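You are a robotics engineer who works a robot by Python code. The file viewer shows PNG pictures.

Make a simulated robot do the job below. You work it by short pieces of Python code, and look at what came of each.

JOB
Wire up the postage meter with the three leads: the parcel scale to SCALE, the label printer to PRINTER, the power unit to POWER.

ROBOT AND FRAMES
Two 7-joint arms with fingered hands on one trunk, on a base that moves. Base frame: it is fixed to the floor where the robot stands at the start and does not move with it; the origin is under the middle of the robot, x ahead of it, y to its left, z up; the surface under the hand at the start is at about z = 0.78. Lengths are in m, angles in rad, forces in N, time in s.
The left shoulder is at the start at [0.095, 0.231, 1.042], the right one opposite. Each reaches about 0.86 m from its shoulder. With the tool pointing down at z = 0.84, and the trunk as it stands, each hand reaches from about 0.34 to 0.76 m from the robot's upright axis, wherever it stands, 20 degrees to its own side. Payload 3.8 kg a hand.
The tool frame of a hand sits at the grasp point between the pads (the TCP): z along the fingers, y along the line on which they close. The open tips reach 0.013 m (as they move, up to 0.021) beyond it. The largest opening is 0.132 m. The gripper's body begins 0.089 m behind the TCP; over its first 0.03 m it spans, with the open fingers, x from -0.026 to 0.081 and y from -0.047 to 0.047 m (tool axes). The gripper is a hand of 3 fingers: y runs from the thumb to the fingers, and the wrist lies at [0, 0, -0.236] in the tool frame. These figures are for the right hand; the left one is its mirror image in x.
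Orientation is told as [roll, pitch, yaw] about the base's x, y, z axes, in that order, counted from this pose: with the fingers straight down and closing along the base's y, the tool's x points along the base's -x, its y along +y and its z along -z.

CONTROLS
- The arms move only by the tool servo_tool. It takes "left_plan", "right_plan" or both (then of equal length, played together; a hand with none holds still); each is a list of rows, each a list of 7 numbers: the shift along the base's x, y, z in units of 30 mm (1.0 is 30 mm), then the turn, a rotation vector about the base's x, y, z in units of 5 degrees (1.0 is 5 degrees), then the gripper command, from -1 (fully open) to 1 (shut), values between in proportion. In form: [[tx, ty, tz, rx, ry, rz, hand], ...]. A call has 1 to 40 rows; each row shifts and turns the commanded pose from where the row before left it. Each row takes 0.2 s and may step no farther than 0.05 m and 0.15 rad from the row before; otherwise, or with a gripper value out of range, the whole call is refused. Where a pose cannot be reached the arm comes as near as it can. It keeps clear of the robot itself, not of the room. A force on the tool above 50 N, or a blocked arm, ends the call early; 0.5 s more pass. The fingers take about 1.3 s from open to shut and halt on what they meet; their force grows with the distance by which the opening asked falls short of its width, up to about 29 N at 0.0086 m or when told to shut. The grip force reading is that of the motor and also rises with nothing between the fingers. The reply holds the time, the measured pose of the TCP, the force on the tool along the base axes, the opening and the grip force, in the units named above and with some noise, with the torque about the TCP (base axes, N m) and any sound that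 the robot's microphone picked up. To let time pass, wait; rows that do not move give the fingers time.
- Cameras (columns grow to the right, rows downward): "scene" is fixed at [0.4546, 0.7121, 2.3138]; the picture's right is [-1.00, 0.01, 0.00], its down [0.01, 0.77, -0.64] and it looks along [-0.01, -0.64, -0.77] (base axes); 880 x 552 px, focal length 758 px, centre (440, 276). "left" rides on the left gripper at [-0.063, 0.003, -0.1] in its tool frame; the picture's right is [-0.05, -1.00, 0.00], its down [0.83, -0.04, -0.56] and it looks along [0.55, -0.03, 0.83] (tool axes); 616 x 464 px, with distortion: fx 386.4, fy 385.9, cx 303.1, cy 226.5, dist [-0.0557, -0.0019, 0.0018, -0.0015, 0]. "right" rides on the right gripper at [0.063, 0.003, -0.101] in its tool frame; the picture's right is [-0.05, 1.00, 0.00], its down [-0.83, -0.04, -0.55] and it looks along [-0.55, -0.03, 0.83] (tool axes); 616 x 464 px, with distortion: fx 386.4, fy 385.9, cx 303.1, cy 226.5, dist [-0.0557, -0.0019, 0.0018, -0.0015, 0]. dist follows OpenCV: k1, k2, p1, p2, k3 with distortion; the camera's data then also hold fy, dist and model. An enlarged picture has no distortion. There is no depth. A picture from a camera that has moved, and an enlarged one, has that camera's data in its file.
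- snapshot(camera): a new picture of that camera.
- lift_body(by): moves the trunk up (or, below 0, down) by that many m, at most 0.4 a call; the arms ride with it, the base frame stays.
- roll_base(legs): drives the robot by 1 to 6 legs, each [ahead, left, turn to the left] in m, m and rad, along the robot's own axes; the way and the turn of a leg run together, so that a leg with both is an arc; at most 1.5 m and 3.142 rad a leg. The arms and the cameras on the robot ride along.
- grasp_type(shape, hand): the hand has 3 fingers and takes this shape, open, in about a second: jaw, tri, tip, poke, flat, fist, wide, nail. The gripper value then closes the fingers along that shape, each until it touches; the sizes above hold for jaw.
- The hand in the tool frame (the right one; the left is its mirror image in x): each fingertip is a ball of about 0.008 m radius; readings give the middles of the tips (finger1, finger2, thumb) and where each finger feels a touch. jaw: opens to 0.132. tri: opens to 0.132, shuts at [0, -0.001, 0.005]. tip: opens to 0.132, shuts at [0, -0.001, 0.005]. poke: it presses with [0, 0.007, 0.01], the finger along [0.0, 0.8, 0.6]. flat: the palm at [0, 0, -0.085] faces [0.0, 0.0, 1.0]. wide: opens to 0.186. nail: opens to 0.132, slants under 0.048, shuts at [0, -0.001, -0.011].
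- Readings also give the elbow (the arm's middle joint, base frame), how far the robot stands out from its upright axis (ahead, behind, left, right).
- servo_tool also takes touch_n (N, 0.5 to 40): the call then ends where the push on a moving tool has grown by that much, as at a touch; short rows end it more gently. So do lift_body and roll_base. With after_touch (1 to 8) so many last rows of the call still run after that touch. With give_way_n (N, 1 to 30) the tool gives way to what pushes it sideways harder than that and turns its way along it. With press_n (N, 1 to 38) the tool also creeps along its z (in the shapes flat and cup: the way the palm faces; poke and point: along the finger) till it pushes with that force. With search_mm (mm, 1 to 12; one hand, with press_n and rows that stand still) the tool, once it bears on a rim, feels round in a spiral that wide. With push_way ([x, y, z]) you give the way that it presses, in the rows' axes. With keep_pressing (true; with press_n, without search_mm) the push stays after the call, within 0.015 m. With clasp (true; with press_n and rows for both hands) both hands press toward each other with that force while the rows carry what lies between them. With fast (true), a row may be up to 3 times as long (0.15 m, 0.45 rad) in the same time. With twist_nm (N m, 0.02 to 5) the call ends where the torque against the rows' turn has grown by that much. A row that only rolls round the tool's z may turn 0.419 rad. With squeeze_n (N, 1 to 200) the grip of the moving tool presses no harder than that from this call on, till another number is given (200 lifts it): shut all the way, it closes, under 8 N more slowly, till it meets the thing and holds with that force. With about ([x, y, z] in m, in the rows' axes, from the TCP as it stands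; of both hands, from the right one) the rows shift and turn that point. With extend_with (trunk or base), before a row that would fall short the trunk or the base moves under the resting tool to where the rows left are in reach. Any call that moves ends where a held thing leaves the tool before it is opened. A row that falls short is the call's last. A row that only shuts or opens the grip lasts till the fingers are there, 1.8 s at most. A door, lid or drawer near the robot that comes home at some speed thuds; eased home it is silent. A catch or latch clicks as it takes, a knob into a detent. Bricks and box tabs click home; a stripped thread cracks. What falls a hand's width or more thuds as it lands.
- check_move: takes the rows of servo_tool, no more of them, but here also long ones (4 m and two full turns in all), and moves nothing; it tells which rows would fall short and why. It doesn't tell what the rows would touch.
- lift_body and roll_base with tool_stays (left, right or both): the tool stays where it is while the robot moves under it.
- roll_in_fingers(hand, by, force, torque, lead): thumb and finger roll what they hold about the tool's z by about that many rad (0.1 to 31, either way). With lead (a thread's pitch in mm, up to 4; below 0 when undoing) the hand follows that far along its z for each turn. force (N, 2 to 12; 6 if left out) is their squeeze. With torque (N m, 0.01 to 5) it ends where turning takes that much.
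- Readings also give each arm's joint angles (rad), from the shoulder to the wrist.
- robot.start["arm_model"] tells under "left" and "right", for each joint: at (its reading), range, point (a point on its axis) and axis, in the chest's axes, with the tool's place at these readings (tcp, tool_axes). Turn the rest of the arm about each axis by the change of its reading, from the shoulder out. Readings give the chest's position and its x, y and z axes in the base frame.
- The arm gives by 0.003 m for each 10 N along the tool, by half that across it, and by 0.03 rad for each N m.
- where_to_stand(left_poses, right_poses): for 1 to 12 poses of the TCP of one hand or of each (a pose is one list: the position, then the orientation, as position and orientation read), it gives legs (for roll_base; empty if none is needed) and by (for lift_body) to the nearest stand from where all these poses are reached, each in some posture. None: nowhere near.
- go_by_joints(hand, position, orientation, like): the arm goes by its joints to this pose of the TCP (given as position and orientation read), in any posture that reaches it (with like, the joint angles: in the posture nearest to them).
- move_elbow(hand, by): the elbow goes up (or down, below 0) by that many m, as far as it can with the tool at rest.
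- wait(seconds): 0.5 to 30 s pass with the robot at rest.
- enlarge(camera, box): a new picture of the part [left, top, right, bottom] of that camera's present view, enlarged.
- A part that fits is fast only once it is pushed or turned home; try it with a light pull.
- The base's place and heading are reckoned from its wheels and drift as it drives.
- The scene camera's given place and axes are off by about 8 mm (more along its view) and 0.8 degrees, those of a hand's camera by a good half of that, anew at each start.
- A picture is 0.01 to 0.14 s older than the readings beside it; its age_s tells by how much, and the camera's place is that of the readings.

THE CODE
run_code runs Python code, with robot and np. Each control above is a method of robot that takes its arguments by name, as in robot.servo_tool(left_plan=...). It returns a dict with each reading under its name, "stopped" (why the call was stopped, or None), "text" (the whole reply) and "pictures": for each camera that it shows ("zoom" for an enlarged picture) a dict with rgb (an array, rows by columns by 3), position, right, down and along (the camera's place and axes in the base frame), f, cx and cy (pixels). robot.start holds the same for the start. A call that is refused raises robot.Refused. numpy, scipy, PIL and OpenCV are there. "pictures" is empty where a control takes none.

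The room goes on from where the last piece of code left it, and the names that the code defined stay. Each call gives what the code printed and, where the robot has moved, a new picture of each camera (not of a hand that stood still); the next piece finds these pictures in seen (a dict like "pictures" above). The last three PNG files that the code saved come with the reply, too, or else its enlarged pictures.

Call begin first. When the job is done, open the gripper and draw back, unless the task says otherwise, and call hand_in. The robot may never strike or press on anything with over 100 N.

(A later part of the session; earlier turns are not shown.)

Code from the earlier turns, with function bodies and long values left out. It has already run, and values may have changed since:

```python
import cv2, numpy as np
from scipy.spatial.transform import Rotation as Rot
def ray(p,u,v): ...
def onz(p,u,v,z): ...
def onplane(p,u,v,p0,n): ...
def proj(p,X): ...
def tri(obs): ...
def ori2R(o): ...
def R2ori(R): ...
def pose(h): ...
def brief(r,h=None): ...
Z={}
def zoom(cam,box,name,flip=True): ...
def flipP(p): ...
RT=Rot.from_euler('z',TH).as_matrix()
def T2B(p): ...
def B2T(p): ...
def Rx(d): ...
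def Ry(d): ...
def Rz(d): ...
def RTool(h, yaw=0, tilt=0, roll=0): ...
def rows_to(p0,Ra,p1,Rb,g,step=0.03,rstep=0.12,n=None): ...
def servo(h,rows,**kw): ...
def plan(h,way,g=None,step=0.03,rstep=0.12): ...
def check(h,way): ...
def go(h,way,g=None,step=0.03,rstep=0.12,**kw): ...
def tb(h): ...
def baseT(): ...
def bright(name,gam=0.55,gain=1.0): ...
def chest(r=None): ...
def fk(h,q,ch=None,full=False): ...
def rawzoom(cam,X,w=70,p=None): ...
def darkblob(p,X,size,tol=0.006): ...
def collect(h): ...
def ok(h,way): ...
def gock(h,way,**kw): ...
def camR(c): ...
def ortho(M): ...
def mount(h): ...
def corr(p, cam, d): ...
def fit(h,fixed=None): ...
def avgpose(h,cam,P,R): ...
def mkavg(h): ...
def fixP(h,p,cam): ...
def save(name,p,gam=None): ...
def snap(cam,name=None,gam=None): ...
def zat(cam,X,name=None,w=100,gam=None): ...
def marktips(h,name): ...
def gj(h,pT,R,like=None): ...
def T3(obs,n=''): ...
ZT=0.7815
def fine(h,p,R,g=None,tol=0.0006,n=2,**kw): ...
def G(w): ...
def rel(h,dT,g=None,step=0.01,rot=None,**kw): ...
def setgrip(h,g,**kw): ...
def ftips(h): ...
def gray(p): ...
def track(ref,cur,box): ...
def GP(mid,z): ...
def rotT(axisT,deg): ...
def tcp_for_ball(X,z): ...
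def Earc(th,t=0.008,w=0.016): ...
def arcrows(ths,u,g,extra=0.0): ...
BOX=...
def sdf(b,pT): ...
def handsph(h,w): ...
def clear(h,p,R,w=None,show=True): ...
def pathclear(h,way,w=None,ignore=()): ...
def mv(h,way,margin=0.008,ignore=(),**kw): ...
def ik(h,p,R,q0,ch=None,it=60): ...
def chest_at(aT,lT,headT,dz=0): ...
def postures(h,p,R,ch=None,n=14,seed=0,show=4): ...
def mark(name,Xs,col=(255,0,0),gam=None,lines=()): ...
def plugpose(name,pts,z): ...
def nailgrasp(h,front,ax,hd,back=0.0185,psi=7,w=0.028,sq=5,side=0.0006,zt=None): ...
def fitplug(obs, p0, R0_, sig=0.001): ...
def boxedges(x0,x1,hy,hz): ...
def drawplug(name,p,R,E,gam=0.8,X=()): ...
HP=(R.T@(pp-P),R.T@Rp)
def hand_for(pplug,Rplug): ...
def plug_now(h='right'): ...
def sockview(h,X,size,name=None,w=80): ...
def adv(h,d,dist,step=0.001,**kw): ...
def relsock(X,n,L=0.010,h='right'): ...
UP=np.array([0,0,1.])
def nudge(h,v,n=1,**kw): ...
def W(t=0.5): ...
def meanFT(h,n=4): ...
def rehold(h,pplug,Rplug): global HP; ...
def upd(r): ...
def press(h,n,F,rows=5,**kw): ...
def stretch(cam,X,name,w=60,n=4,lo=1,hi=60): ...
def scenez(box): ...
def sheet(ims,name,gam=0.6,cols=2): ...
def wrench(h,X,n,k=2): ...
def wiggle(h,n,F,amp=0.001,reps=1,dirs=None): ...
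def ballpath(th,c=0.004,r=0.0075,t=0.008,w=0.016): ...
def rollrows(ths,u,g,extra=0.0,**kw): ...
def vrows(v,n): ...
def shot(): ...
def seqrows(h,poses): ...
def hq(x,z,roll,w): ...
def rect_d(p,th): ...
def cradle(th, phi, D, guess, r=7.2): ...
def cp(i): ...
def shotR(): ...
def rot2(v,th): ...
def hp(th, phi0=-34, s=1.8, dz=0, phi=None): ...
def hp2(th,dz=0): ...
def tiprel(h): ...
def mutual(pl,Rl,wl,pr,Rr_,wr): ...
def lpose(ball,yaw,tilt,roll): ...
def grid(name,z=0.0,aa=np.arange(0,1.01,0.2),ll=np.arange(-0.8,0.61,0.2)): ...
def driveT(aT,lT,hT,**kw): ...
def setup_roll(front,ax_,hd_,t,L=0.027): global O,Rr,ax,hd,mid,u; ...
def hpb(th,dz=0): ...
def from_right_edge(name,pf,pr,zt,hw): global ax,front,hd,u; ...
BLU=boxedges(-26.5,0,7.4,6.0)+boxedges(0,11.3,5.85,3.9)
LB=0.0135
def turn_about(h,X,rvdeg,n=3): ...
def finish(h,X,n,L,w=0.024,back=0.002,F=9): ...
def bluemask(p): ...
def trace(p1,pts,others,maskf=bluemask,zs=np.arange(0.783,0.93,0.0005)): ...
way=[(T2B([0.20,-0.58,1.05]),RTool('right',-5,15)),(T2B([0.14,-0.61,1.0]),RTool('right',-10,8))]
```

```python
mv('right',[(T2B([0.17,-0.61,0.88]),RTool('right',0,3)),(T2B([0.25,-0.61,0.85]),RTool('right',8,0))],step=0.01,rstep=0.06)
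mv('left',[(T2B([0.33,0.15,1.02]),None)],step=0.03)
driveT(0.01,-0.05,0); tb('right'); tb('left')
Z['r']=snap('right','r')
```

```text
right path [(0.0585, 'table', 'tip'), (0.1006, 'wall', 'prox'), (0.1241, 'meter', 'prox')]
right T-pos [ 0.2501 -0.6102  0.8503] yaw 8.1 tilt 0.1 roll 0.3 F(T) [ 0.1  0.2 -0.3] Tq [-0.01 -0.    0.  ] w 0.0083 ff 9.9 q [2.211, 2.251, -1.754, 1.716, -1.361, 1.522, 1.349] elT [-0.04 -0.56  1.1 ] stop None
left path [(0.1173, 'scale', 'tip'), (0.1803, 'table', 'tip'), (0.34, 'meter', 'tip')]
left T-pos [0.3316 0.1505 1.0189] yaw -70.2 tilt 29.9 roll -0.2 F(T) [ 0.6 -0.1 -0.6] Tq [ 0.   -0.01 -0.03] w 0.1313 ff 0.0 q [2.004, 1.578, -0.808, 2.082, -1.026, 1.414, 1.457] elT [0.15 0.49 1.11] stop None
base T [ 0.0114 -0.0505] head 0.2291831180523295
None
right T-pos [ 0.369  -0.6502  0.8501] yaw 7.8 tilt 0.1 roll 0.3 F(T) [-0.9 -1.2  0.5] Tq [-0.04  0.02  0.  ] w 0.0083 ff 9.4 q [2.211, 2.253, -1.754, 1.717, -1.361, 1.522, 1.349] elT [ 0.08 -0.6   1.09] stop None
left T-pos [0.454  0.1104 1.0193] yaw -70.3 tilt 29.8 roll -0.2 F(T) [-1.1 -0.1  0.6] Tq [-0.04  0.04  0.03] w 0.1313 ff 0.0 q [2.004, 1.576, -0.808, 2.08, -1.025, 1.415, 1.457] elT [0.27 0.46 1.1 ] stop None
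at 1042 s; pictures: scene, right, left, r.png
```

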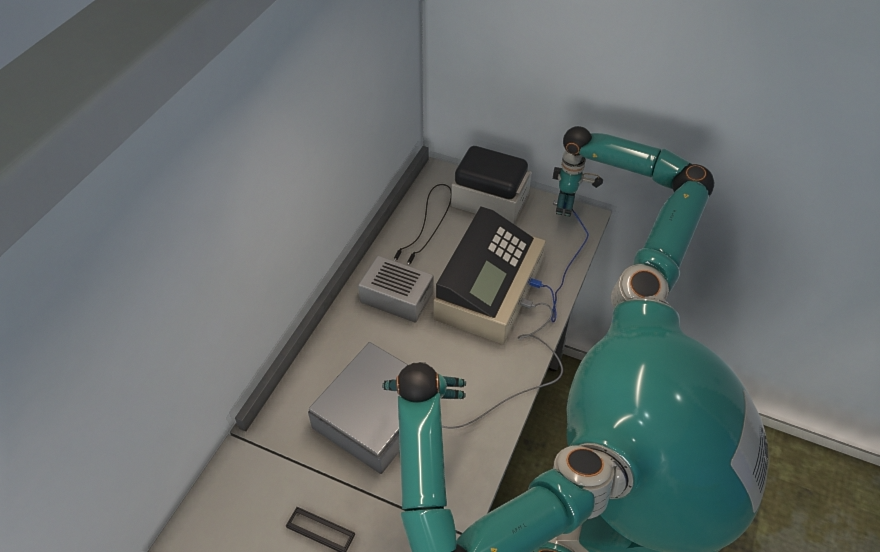

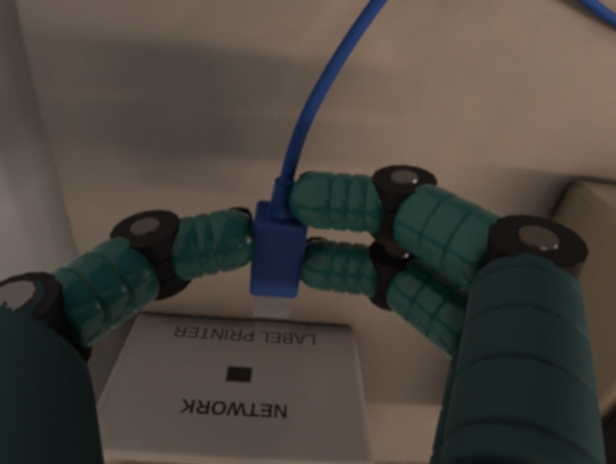

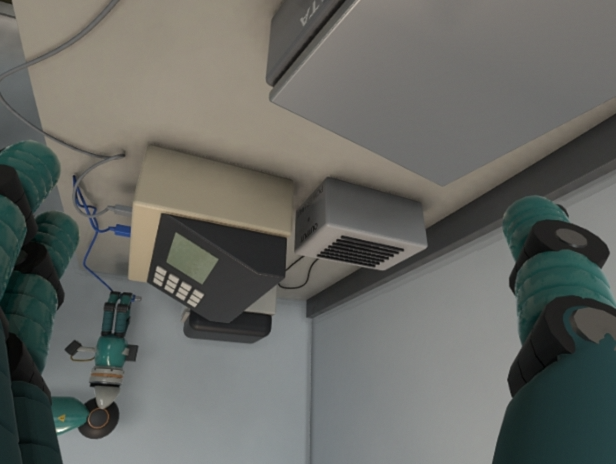

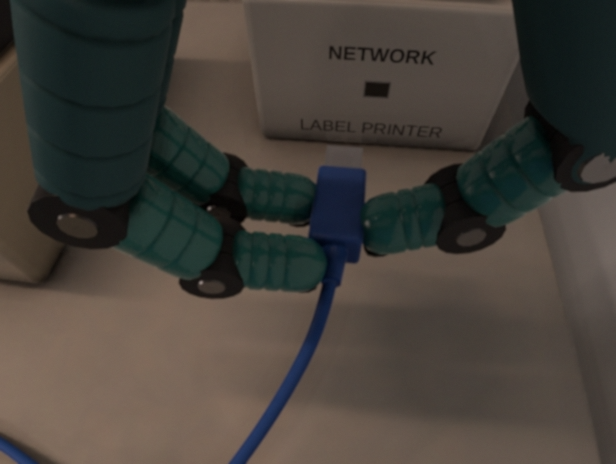

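```python
mv('left',[(T2B([0.41,-0.05,0.98]),RTool('left',-90,40)),(T2B([0.385,-0.14,0.93]),RTool('left',-92,48))],step=0.025)
Rr0=Z['r']; A=onz(Rr0,272,138,ZT+0.001); Bq=onz(Rr0,472,149,ZT+0.001); print(B2T(A),B2T(Bq),np.degrees(np.arctan2(*(B2T(A-Bq))[[1,0]]))-90)
X0=onz(Rr0,377,89,0.822); zN1=zat('right',X0,None,w=100); cN1=darkblob(zN1,X0,1.12e-4,tol=0.008); print(B2T(onz(zN1,*cN1,0.822)))
print('wall foot',B2T(onz(Rr0,560,300,ZT)))
mv('right',[(T2B([0.35,-0.655,0.84]),RTool('right',11,0))],step=0.01)
pp,Rp=plug_now()
Z['a']=zat('right',pp-Rp[:,0]*0.008,'a',w=240,gam=0.6); Z['e']=zat('left',pp-Rp[:,0]*0.01,'e',w=60,gam=0.7)
```

```text
left path [(0.0555, 'meter3', 'tip'), (0.0617, 'meter2', 'tip'), (0.0748, 'meter', 'tip')]
left T-pos [ 0.3836 -0.139   0.9285] yaw -92.1 tilt 48.1 roll -0.1 F(T) [-0.8 -0.5 -0.6] Tq [-0.06 -0.02  0.03] w 0.1313 ff 0.1 q [1.934, 0.981, -1.016, 2.246, -1.511, 0.911, 1.693] elT [0.4  0.33 1.03] stop None
[ 0.4922 -0.6064  0.7825] [ 0.4937 -0.7332  0.7825] 0.6736280247335458
[ 0.4928 -0.6673  0.822 ]
wall foot [ 0.3924 -0.7623  0.7815]
right path [(0.0455, 'table', 'tip'), (0.0565, 'wall', 'prox'), (0.0724, 'printer', 'box')]
right T-pos [ 0.3516 -0.6548  0.839 ] yaw 11.2 tilt 0.2 roll -0.1 F(T) [0.5 0.  0. ] Tq [-0.03 -0.   -0.03] w 0.0083 ff 10.3 q [2.187, 2.309, -1.77, 1.756, -1.372, 1.485, 1.269] elT [ 0.06 -0.59  1.1 ] stop None
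at 1046 s; pictures: scene, right, left, a.png, e.png
```

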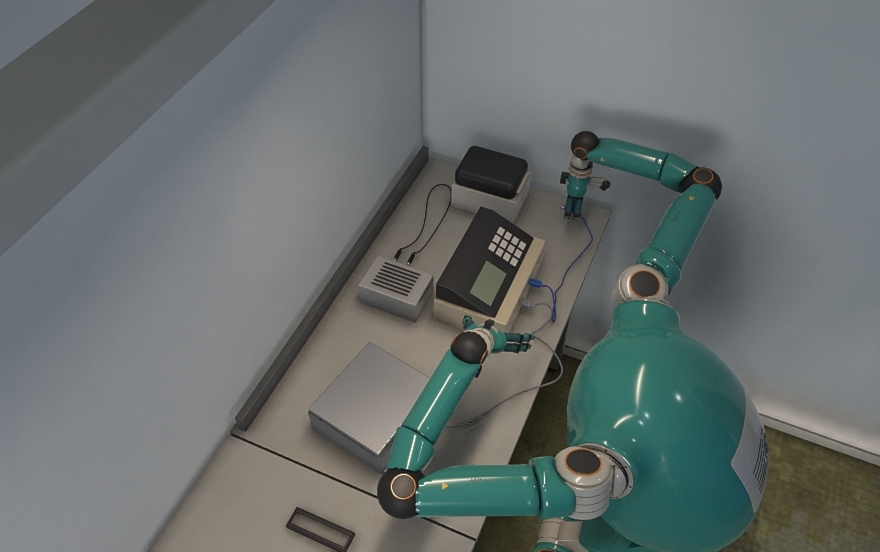

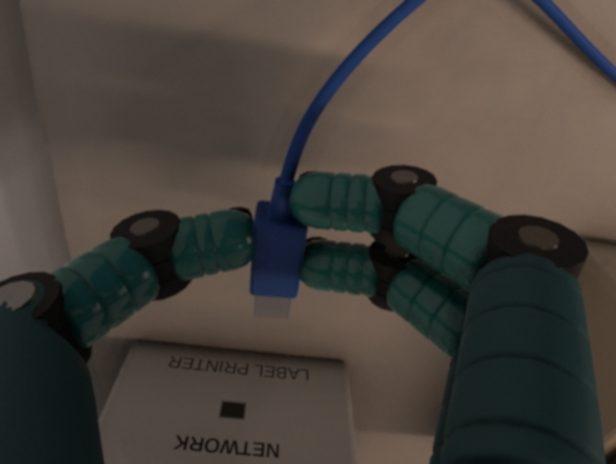

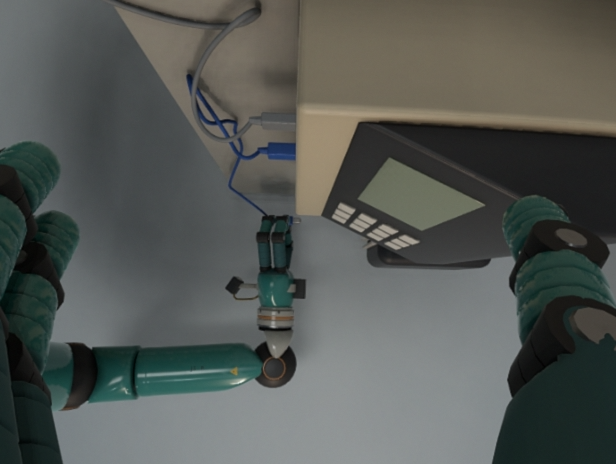

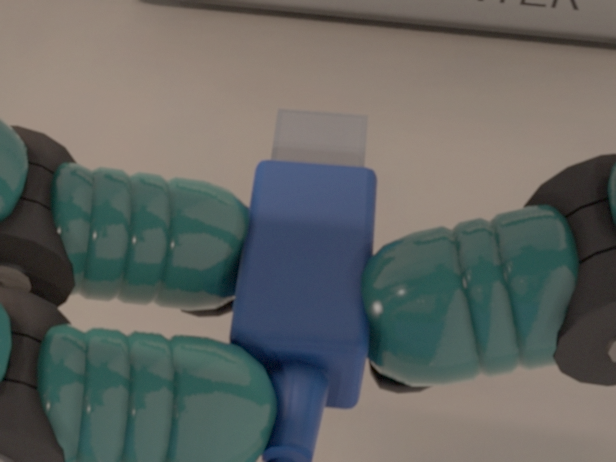

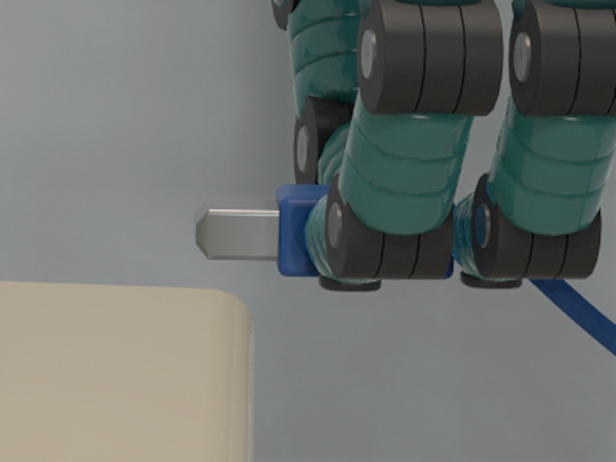

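```python
obs={'a':[((0,7.4,6),(257,160)),((0,-7.4,6),(377,168)),((-26.5,-7.4,6),(368,347)),((-26.5,-7.4,-6),(356,409)),((11.3,5.85,3.9),(277,109)),((11.3,-5.85,3.9),(368,115))],
     'e':[((0,7.4,6),(278,202)),((0,7.4,-6),(278,276)),((0,-7.4,6),(278,184)),((11.3,5.85,-3.9),(208,259)),((-26.5,7.4,-6),(454,279))]}
pp,Rp=fitplug(obs,pp,Rp,sig=0.001); rehold('right',pp,Rp); print(HP[0])
drawplug('a',pp,Rp,BLU,gam=0.6); drawplug('e',pp,Rp,BLU,gam=0.7)
XN=onz(zN1,*cN1,0.822); hN=0.5; RN=RT@Rz(hN); nN=RN[:,0]; lN=RN[:,1]
BOX['printer']=(0.590,-0.668,0.5,0.097,0.070,0.78,0.875); BOX['printer2']=(0.595,-0.668,0.5,0.094,0.066,0.78,0.935); BOX['wall']=(0,-0.862,0,2,0.1,0,3)
ph,Rh=hand_for(XN,RN); clear('right',ph,Rh,0.009)
```

```text
plug T [ 0.3702 -0.6544  0.8493] roll -1.9 pitch(down+) 1.3 hd 0.9 rms mm 0.27 off [-1.8  1.9  0.3]
[-0.0184 -0.0033 -0.0102]
right clear [(-0.0194, 'printer2', 'box'), (-0.0008, 'printer', 'prox'), (0.0165, 'table', 'tip')]
at 1046 s; pictures: a.png, e.png
```

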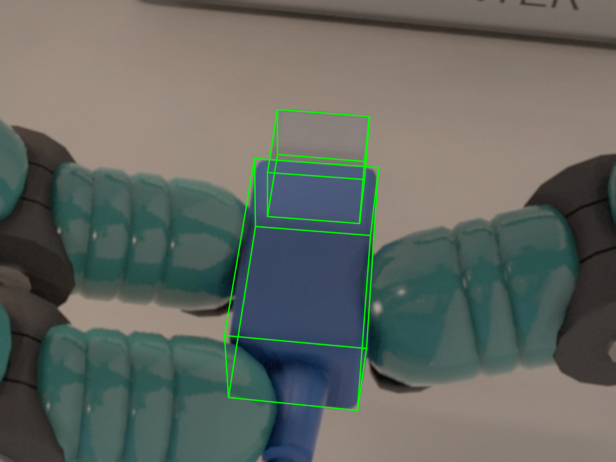

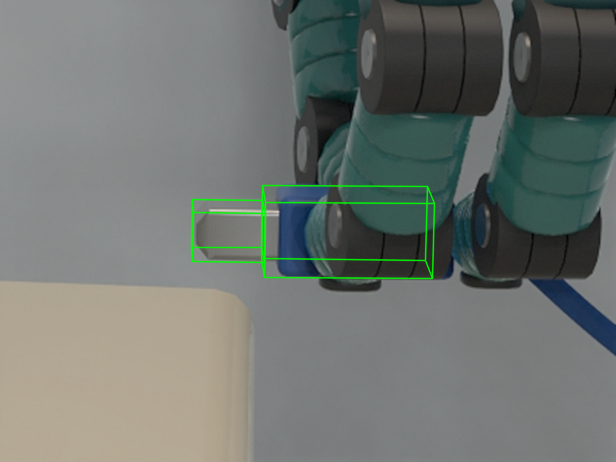

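```python
P,R=pose('right')
Z['h']=zat('left',P+UP*0.09,'h',w=170,gam=0.7)
pts=[P+R@np.array([x,0,z]) for x in (-0.06,-0.04,-0.02,0) for z in (-0.08,-0.10,-0.12,-0.14,-0.16)]
mark('h',pts,gam=0.7)
mv('right',[(T2B([0.37,-0.655,0.93]),RTool('right',11,8))],step=0.015)
Z['r']=snap('right','r',gam=0.7)
mv('left',[(T2B([0.42,-0.16,1.03]),RTool('left',-88,40)),(T2B([0.49,-0.22,1.05]),RTool('left',-90,42))],step=0.025)
Z['e']=zat('left',T2B([0.50,-0.62,0.90]),'e',w=200,gam=0.7)
```

```text
right path [(0.0444, 'table', 'tip'), (0.0474, 'wall', 'prox'), (0.0894, 'printer2', 'box')]
right T-pos [ 0.368  -0.6565  0.9306] yaw 10.8 tilt 7.7 roll 0.1 F(T) [-0.2  0.  -0.1] Tq [-0.   -0.07  0.01] w 0.0083 ff 9.9 q [2.281, 2.318, -1.559, 1.679, -1.33, 1.672, 1.26] elT [ 0.05 -0.59  1.09] stop None
left path [(0.0534, 'meter3', 'tip'), (0.0615, 'meter2', 'tip'), (0.074, 'meter', 'tip')]
left T-pos [ 0.4904 -0.2194  1.0503] yaw -90.0 tilt 41.8 roll 0.1 F(T) [0.4 0.2 0. ] Tq [-0.06 -0.02 -0.01] w 0.1313 ff 0.1 q [2.271, 0.644, -0.984, 1.51, -1.276, 1.236, 1.438] elT [0.42 0.2  1.11] stop None
at 1050 s; pictures: scene, right, left, h.png, r.png, e.png
```

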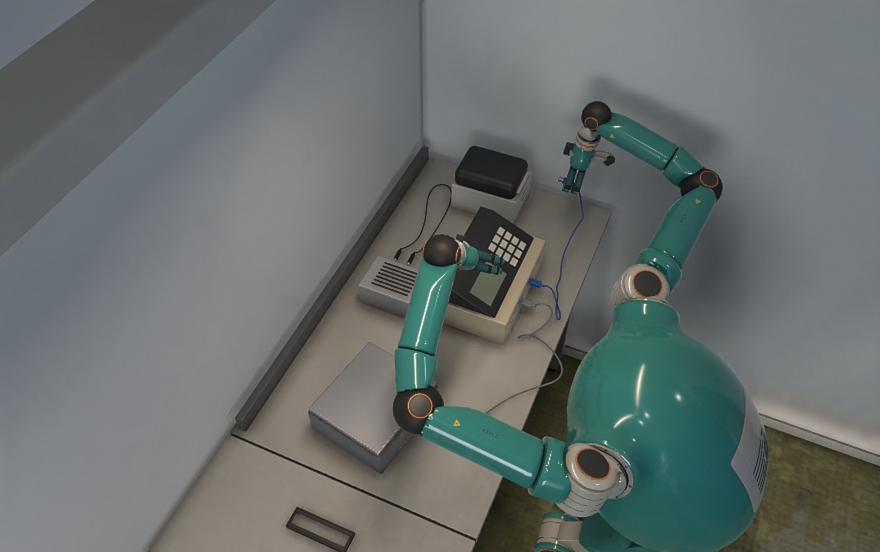

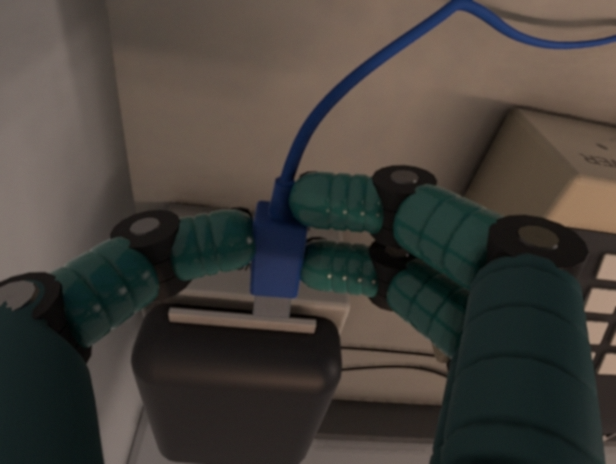

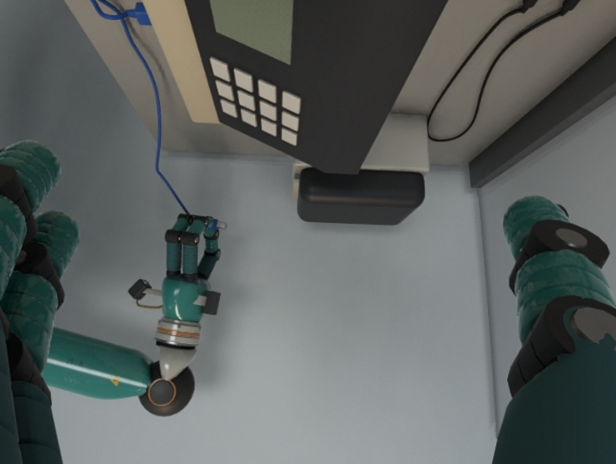

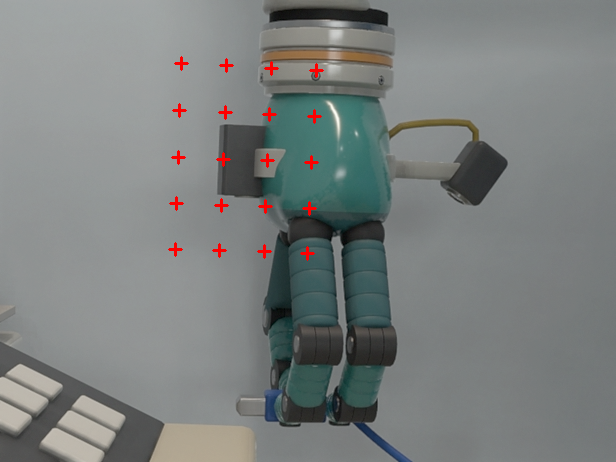

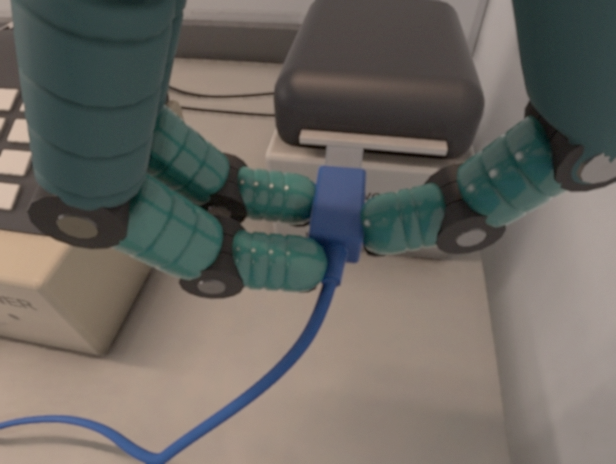

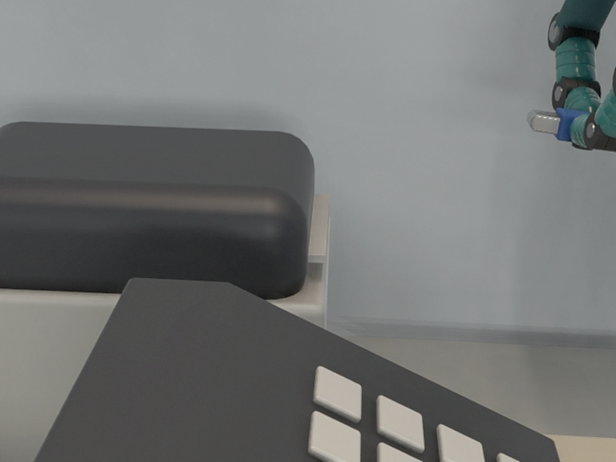

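```python
def onl(p,uu,vv,l):
    o,d=ray(p,uu,vv); o=B2T(o); d=B2T(d); return (o+d*(l-o[1])/d[1]).round(4)
E=Z['e']
for nm,(uu,vv,l) in dict(lid_top_near=(200,182,-0.622),lid_top_far=(200,128,-0.715),lid_front_near=(307,250,-0.62),lid_bot=(200,293,-0.603),base_front_top=(324,305,-0.60),strip_near=(326,258,-0.625),strip_far=(329,195,-0.715)).items(): print(nm,onl(E,uu,vv,l))
Rr0=Z['r']
for nm,a_,b_ in [('strip near',(300,133),(326,257)),('strip far',(447,143),(329,195))]:
    X,res=tri([(Rr0,*a_),(E,*b_)]); print(nm,B2T(X),np.round(res,4))
```

```text
lid_top_near [ 0.5486 -0.622   0.9191]
lid_top_far [ 0.5598 -0.715   0.9195]
lid_front_near [ 0.4993 -0.62    0.8894]
lid_bot [ 0.546  -0.603   0.8734]
base_front_top [ 0.4906 -0.6     0.8715]
strip_near [ 0.4906 -0.625   0.884 ]
strip_far [ 0.4904 -0.715   0.8852]
strip near [ 0.4917 -0.6224  0.8872] [0.002 0.002]
strip far [ 0.4914 -0.7102  0.8886] [0.002 0.002]
at 1050 s; pictures: none, as the robot has not moved
```

```python
BOX['printer']=(0.590,-0.668,0.5,0.098,0.068,0.78,0.888); BOX['printer2']=(0.592,-0.668,0.5,0.09,0.066,0.78,0.919)
_hs=handsph
def handsph(h,w):
    P,r,nm=_hs(h,w); keep=[i for i,n in enumerate(nm) if n!='box']; sg=1 if h=='right' else -1
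    B=[(sg*-0.033,y,z) for y in (-0.008,0.008) for z in (-0.114,-0.125)]
    return np.vstack([P[keep],B]),np.r_[r[keep],[0.012]*4],[nm[i] for i in keep]+['box']*4
Rp=RT@Rot.from_euler('xyz',[-1.0,1.3,0.9],degrees=True).as_matrix()
HP=(HP[0]+np.array([-0.0008,0,0]),(RTool('right',11.2,0.2,-0.1)).T@Rp)
ph,Rh=hand_for(XN-nN*0.05,RN); mv('right',[(ph+UP*0.03-nN*0.01,Rh),(ph,Rh)],step=0.012)
mv('left',[(T2B([0.47,-0.37,1.07]),RTool('left',-88,48))],step=0.025)
z=zat('right',XN,'k',w=110,gam=0.7); c=darkblob(z,XN,1.12e-4,tol=0.009); X,res=tri([(z,*c),(zN1,*cN1)]); print(B2T(X),res,B2T(onz(z,*c,0.822)))
Z['l']=snap('left','l'); Z['r']=snap('right','r')
```

```text
right path [(0.0166, 'table', 'tip'), (0.0347, 'wall', 'prox'), (0.036, 'printer2', 'box')]
right T-pos [ 0.4232 -0.6662  0.812 ] yaw 10.8 tilt 1.8 roll 0.5 F(T) [ 0.  -0.3  0.8] Tq [ 0.01 -0.03  0.02] w 0.0083 ff 9.8 q [2.1, 2.068, -1.819, 1.515, -1.274, 1.339, 1.225] elT [ 0.13 -0.6   1.1 ] stop None
left path [(0.1068, 'meter3', 'tip'), (0.1355, 'meter2', 'tip'), (0.1624, 'meter', 'tip')]
left T-pos [ 0.4699 -0.3703  1.0698] yaw -87.7 tilt 47.8 roll -0.3 F(T) [-1.   0.5 -0.4] Tq [0.04 0.01 0.01] w 0.1313 ff 0.0 q [2.414, 0.271, -1.028, 1.143, -1.365, 1.087, 1.485] elT [0.4  0.08 1.12] stop None
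[ 0.4808 -0.6661  0.8298] [0.00038182904661051464, 0.0003818290466106629] [ 0.492  -0.6657  0.822 ]
at 1055 s; pictures: scene, right, left, k.png, l.png, r.png
```

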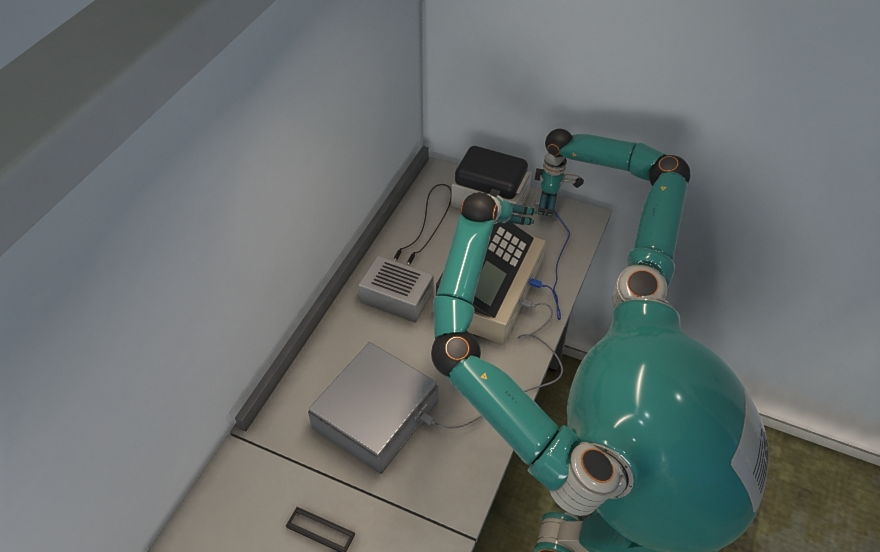

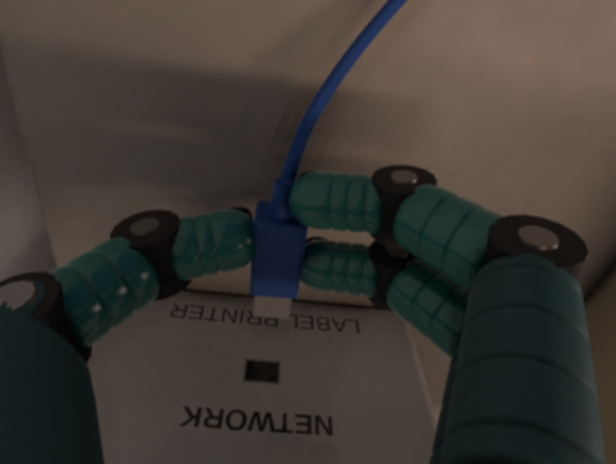

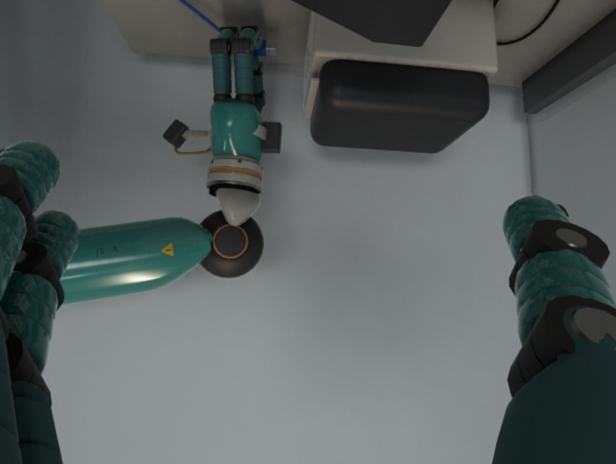

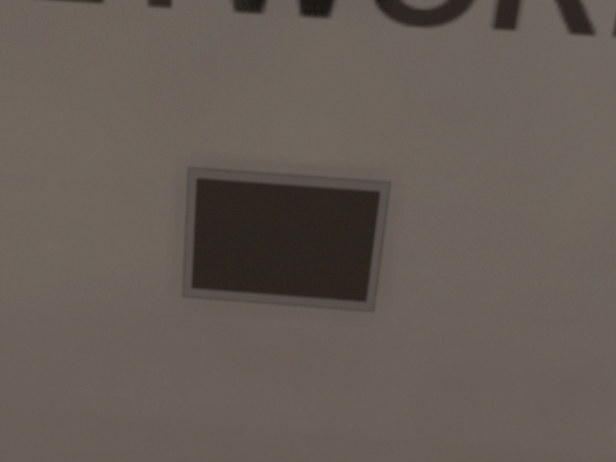

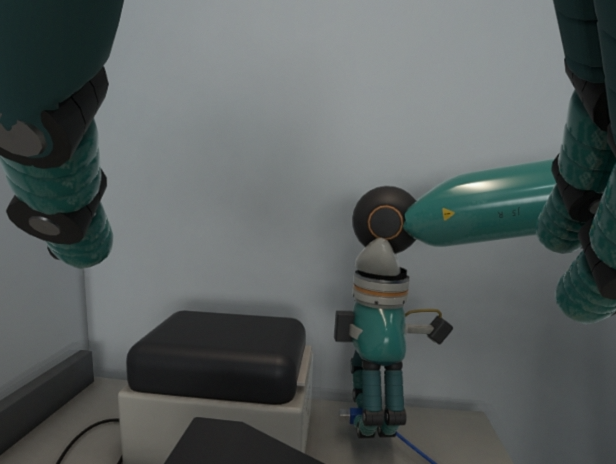

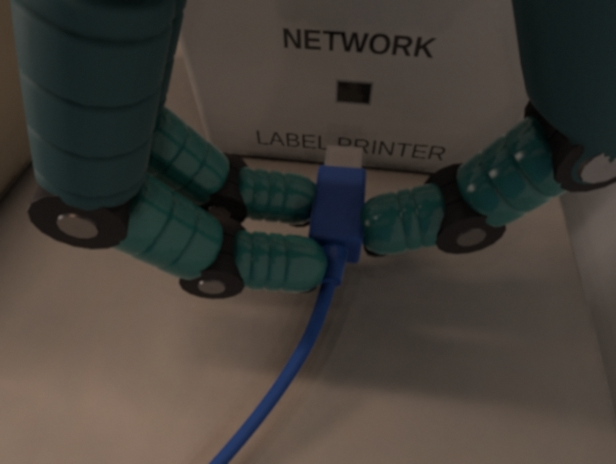

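```python
XN=onz(z,*c,0.822)
A=onz(Z['r'],225,157,ZT+0.001); Bq=onz(Z['r'],450,176,ZT+0.001); print(B2T(A),B2T(Bq),np.degrees(np.arctan2(*(B2T(A-Bq))[[1,0]]))-90)
ph,Rh=hand_for(XN-nN*0.026,RN); go('right',[(ph,Rh)],step=0.005,rstep=0.03)
ph,Rh=hand_for(XN-nN*(LB+0.004),RN); go('right',[(ph,Rh)],step=0.002); W(0.5); tb('right'); relsock(XN,nN,LB)
pp,Rp=plug_now()
Z['a']=zat('right',XN-nN*0.006,'a',w=150,gam=0.6); Z['e']=zat('left',XN-nN*0.010,'e',w=60,gam=0.7)
mark('e',[XN,pp+Rp[:,0]*LB],gam=0.7); mark('a',[XN,pp+Rp[:,0]*LB],gam=0.6)
```

```text
[ 0.4897 -0.6069  0.7825] [ 0.4914 -0.7141  0.7825] 0.8777631612766612
right T-pos [ 0.4543 -0.6649  0.8117] yaw 10.8 tilt 1.7 roll 1.2 F(T) [-0.5 -0.8  0.5] Tq [ 0.    0.02 -0.06] w 0.0083 ff 9.7 q [2.084, 1.967, -1.81, 1.405, -1.236, 1.342, 1.21] elT [ 0.16 -0.59  1.1 ] stop None
nose rel socket mm: in -4.9 left 1.1 up 0.4 | F in -0.1 left -0.1 up -0.4 | None []
at 1058 s; pictures: scene, right, e.png, a.png
```

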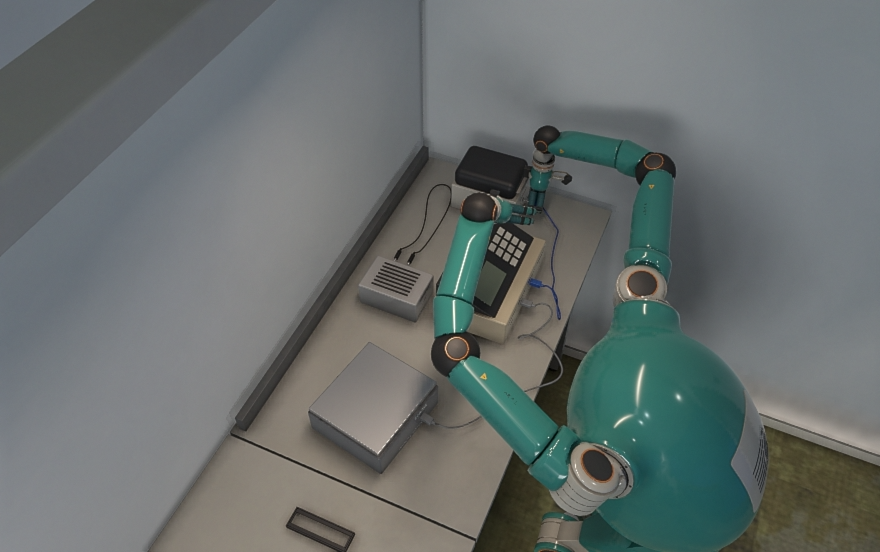

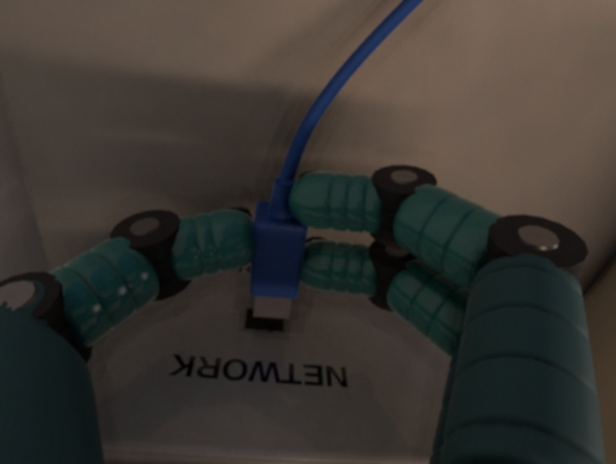

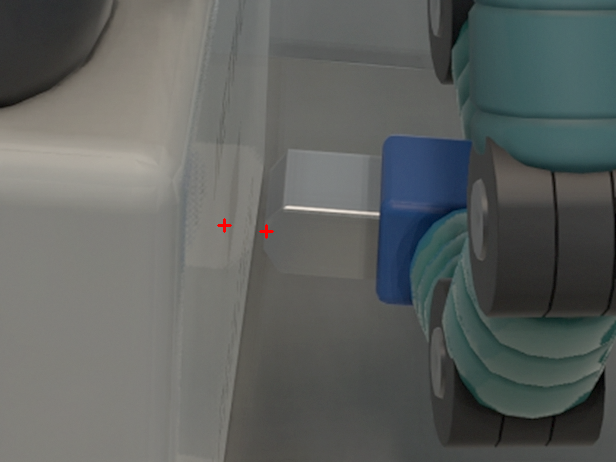

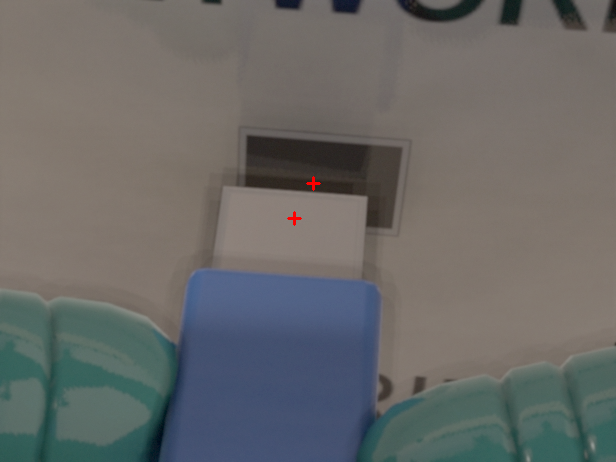

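```python
nudge('right',-lN*0.002-UP*0.0006+nN*0.0025,n=3); W(0.5); relsock(XN,nN,LB)
Z['a']=zat('right',XN-nN*0.004,'a',w=130,gam=0.6); Z['e']=zat('left',XN-nN*0.006,'e',w=50,gam=0.7); save('e2',stretch(Z['e'])) if False else None
```

```text
nose rel socket mm: in -2.7 left -1.4 up -0.3 | F in 0.2 left -0.3 up -0.2 | None []
at 1060 s; pictures: scene, right, a.png, e.png
```

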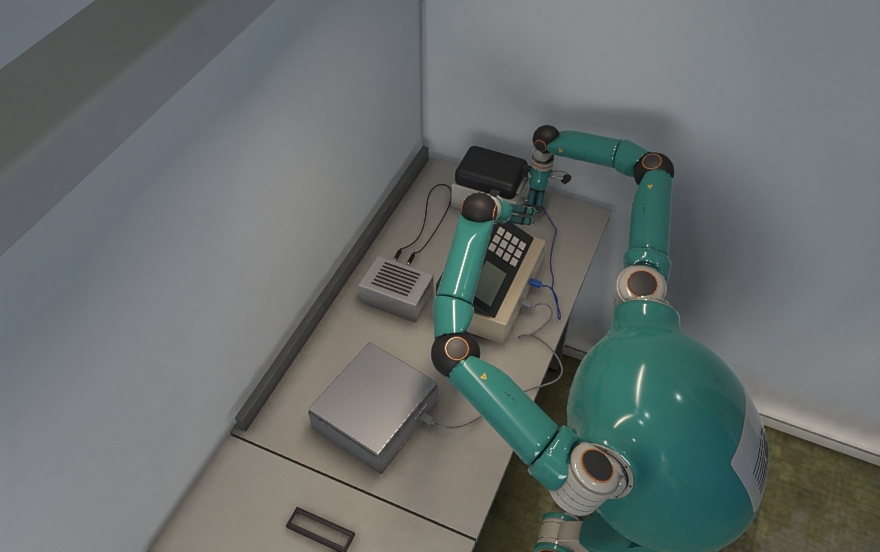

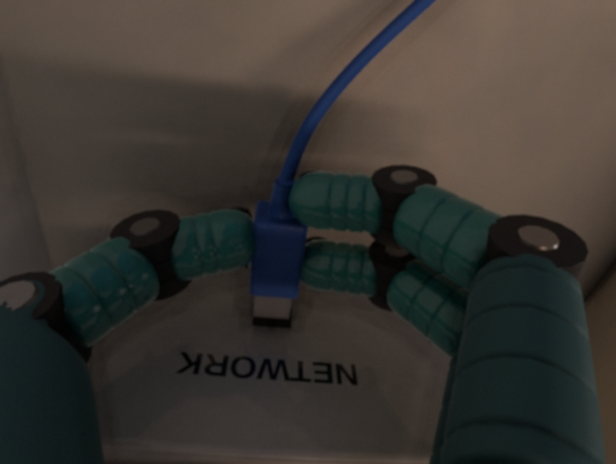

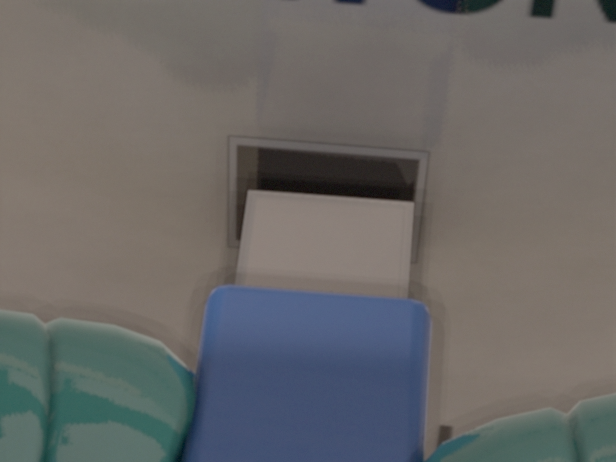

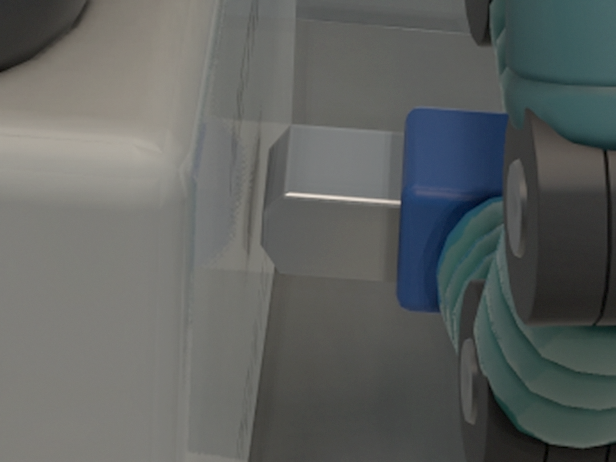

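```python
nudge('right',lN*0.0005+UP*0.0009,n=2); W(0.5); relsock(XN,nN,LB)
Z['a0']=zat('right',XN-nN*0.004,'a0',w=130,gam=0.6)
adv('right',nN,0.0065,step=0.0005,touch_n=3); W(0.5); relsock(XN,nN,LB); wrench('right',XN,nN)
Z['a']=zat('right',XN-nN*0.004,'a',w=130,gam=0.6); Z['e']=zat('left',XN-nN*0.006+UP*0.04,'e',w=130,gam=0.7)
```

```text
nose rel socket mm: in -1.6 left -0.9 up 0.1 | F in -0.2 left -0.3 up -0.1 | None []
nose rel socket mm: in 3.8 left -2.3 up 0.4 | F in 0.4 left 0.4 up 0.4 | None []
at mouth F(in,left,up) [ 0.4  0.2 -0. ] T [ 0.006 -0.002  0.016]
at 1066 s; pictures: scene, right, a0.png, a.png, e.png
```

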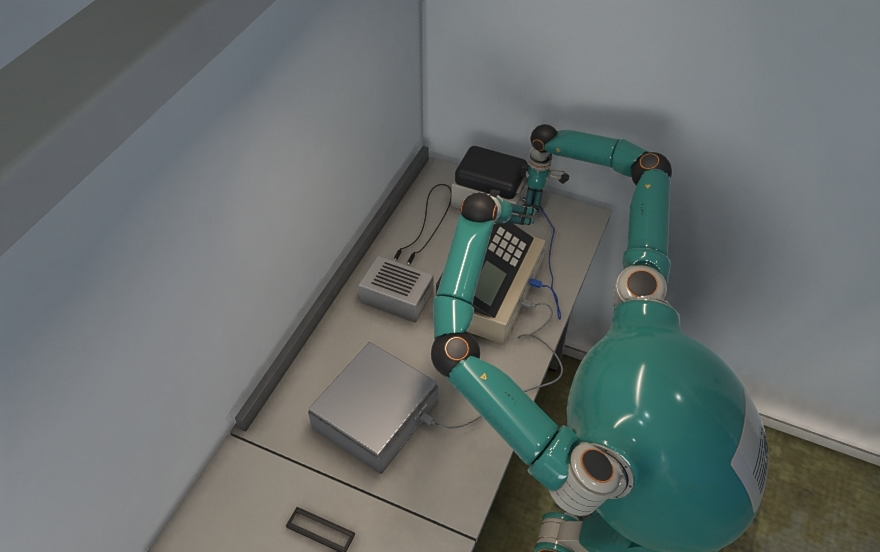

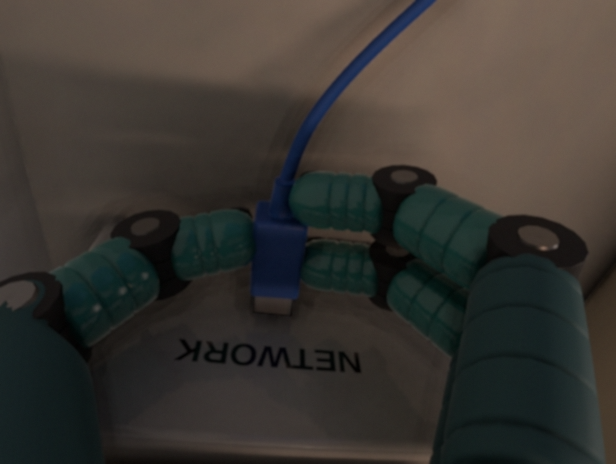

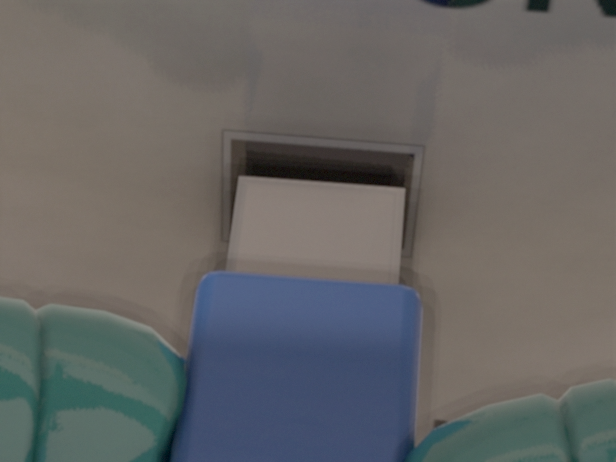

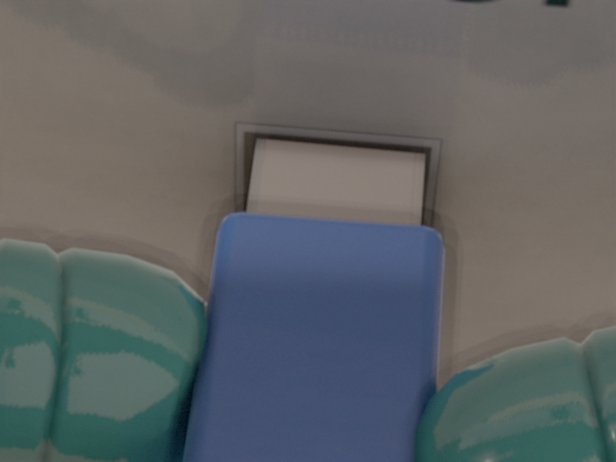

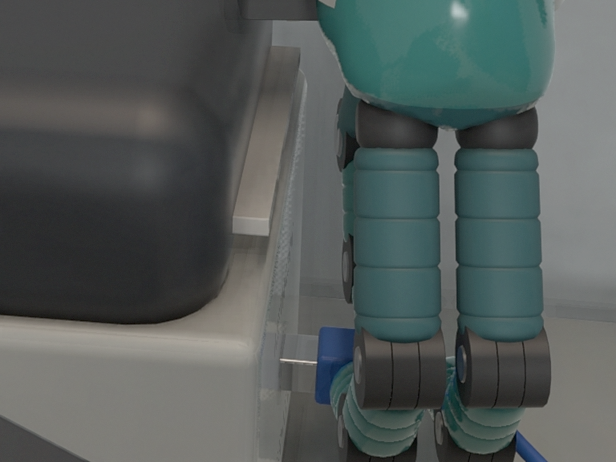

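```python
setgrip('right',1,squeeze_n=15)
press('right',nN,4,rows=8); relsock(XN,nN,LB); wrench('right',XN,nN)
wiggle('right',nN,5.5,amp=0.0006); relsock(XN,nN,LB); wrench('right',XN,nN); tb('right')
Z['a']=zat('right',XN-nN*0.008,'a',w=160,gam=0.6); Z['e']=zat('left',XN-nN*0.006+UP*0.06,'e',w=150,gam=0.7)
```

```text
nose rel socket mm: in 7.0 left -2.0 up 0.9 | F in -2.8 left -0.5 up 0.3 | None []
at mouth F(in,left,up) [-2.5 -0.4  0.2] T [ 0.005 -0.005 -0.029]
nose rel socket mm: in 7.5 left -1.5 up -0.5 | F in -6.7 left -0.5 up 1.5 | None []
at mouth F(in,left,up) [-6.8  0.3  0.8] T [-0.006  0.026 -0.023]
right T-pos [ 0.4667 -0.6675  0.8109] yaw 10.8 tilt 1.5 roll 1.1 F(T) [-6.8  0.6  1.1] Tq [-0.01 -0.05  0.01] w 0.0071 ff 15.6 q [2.065, 1.922, -1.799, 1.344, -1.218, 1.342, 1.192] elT [ 0.18 -0.59  1.1 ] stop None
at 1073 s; pictures: scene, right, a.png, e.png
```

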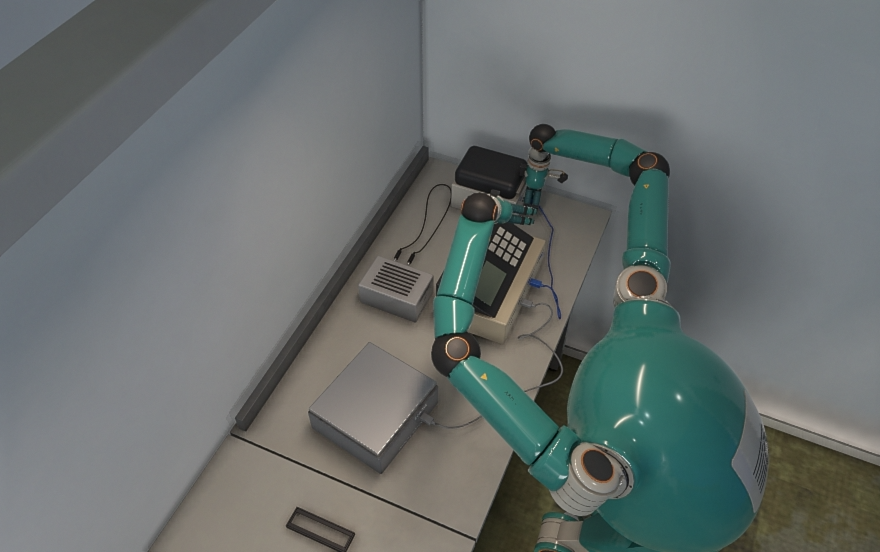

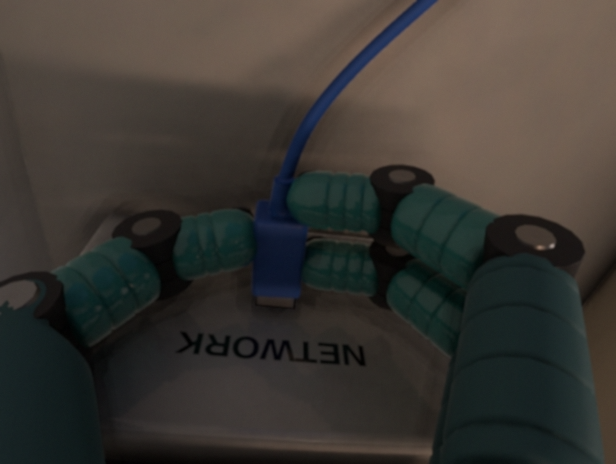

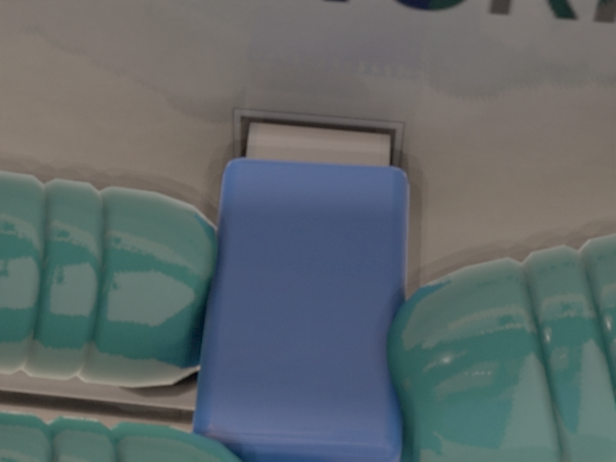

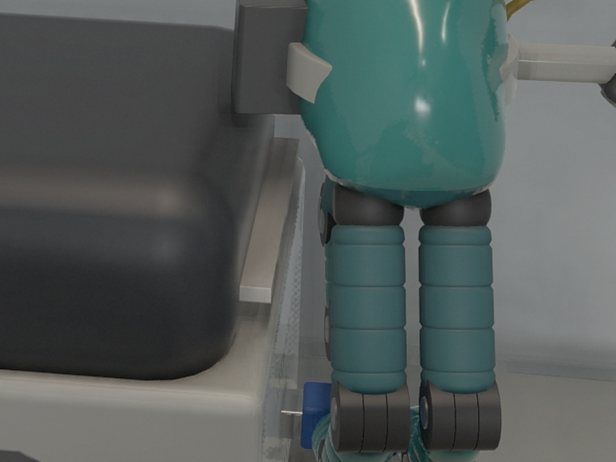

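```python
press('right',nN,1,rows=6); wrench('right',XN,nN)
pp,Rp=plug_now()
setgrip('right',G(0.015)); tb('right'); ftips('right')
P,R=pose('right'); piv=P+R@np.array([0,0,-0.010])
turn_about('right',piv,-lN*6.0,n=6); nudge('right',UP*0.0005); tb('right')
Z['a0']=zat('right',XN-nN*0.016,'a0',w=220,gam=0.6)
setgrip('right',1,squeeze_n=5); wrench('right',XN,nN); setgrip('right',1,squeeze_n=11); wrench('right',XN,nN); ftips('right')
rehold('right',pp,Rp)
Z['a']=zat('right',XN-nN*0.016,'a',w=220,gam=0.6); Z['e']=zat('left',XN-nN*0.006+UP*0.06,'e',w=170,gam=0.7)
```

```text
at mouth F(in,left,up) [-0.2  0.2  0.4] T [ 0.001 -0.009 -0.021]
right T-pos [ 0.4665 -0.6674  0.811 ] yaw 10.8 tilt 1.5 roll 1.0 F(T) [ 0.   0.7 -0.6] Tq [-0.01 -0.02  0.  ] w 0.0158 ff 0.1 q [2.063, 1.927, -1.798, 1.349, -1.22, 1.342, 1.192] elT [ 0.18 -0.59  1.1 ] stop None
[[0.0119, 0.0163, -0.0106], [-0.0126, 0.0154, -0.01], [-0.0001, -0.0168, -0.0121]] []
right T-pos [ 0.4684 -0.6665  0.811 ] yaw 10.9 tilt 7.3 roll 0.2 F(T) [ 0.  -0.5 -0.7] Tq [-0.02  0.01  0.02] w 0.0159 ff 0.0 q [2.058, 1.997, -1.792, 1.431, -1.215, 1.234, 1.196] elT [ 0.16 -0.6   1.1 ] stop None
at mouth F(in,left,up) [-0.8  0.1 -0.2] T [-0.011  0.022 -0.009]
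at mouth F(in,left,up) [-0.6 -0.2 -0.1] T [-0.017  0.026  0.009]
[[0.0116, 0.0124, -0.0111], [-0.0112, 0.0125, -0.011], [0.0004, -0.0146, -0.0119]] ['right_touch: [[0.0085, 0.0074, -0.0084], [-0.0106, 0.0071, -0.0095], [-0.0031, -0.0082, -0.0078]]']
at 1083 s; pictures: scene, right, a0.png, a.png, e.png
```

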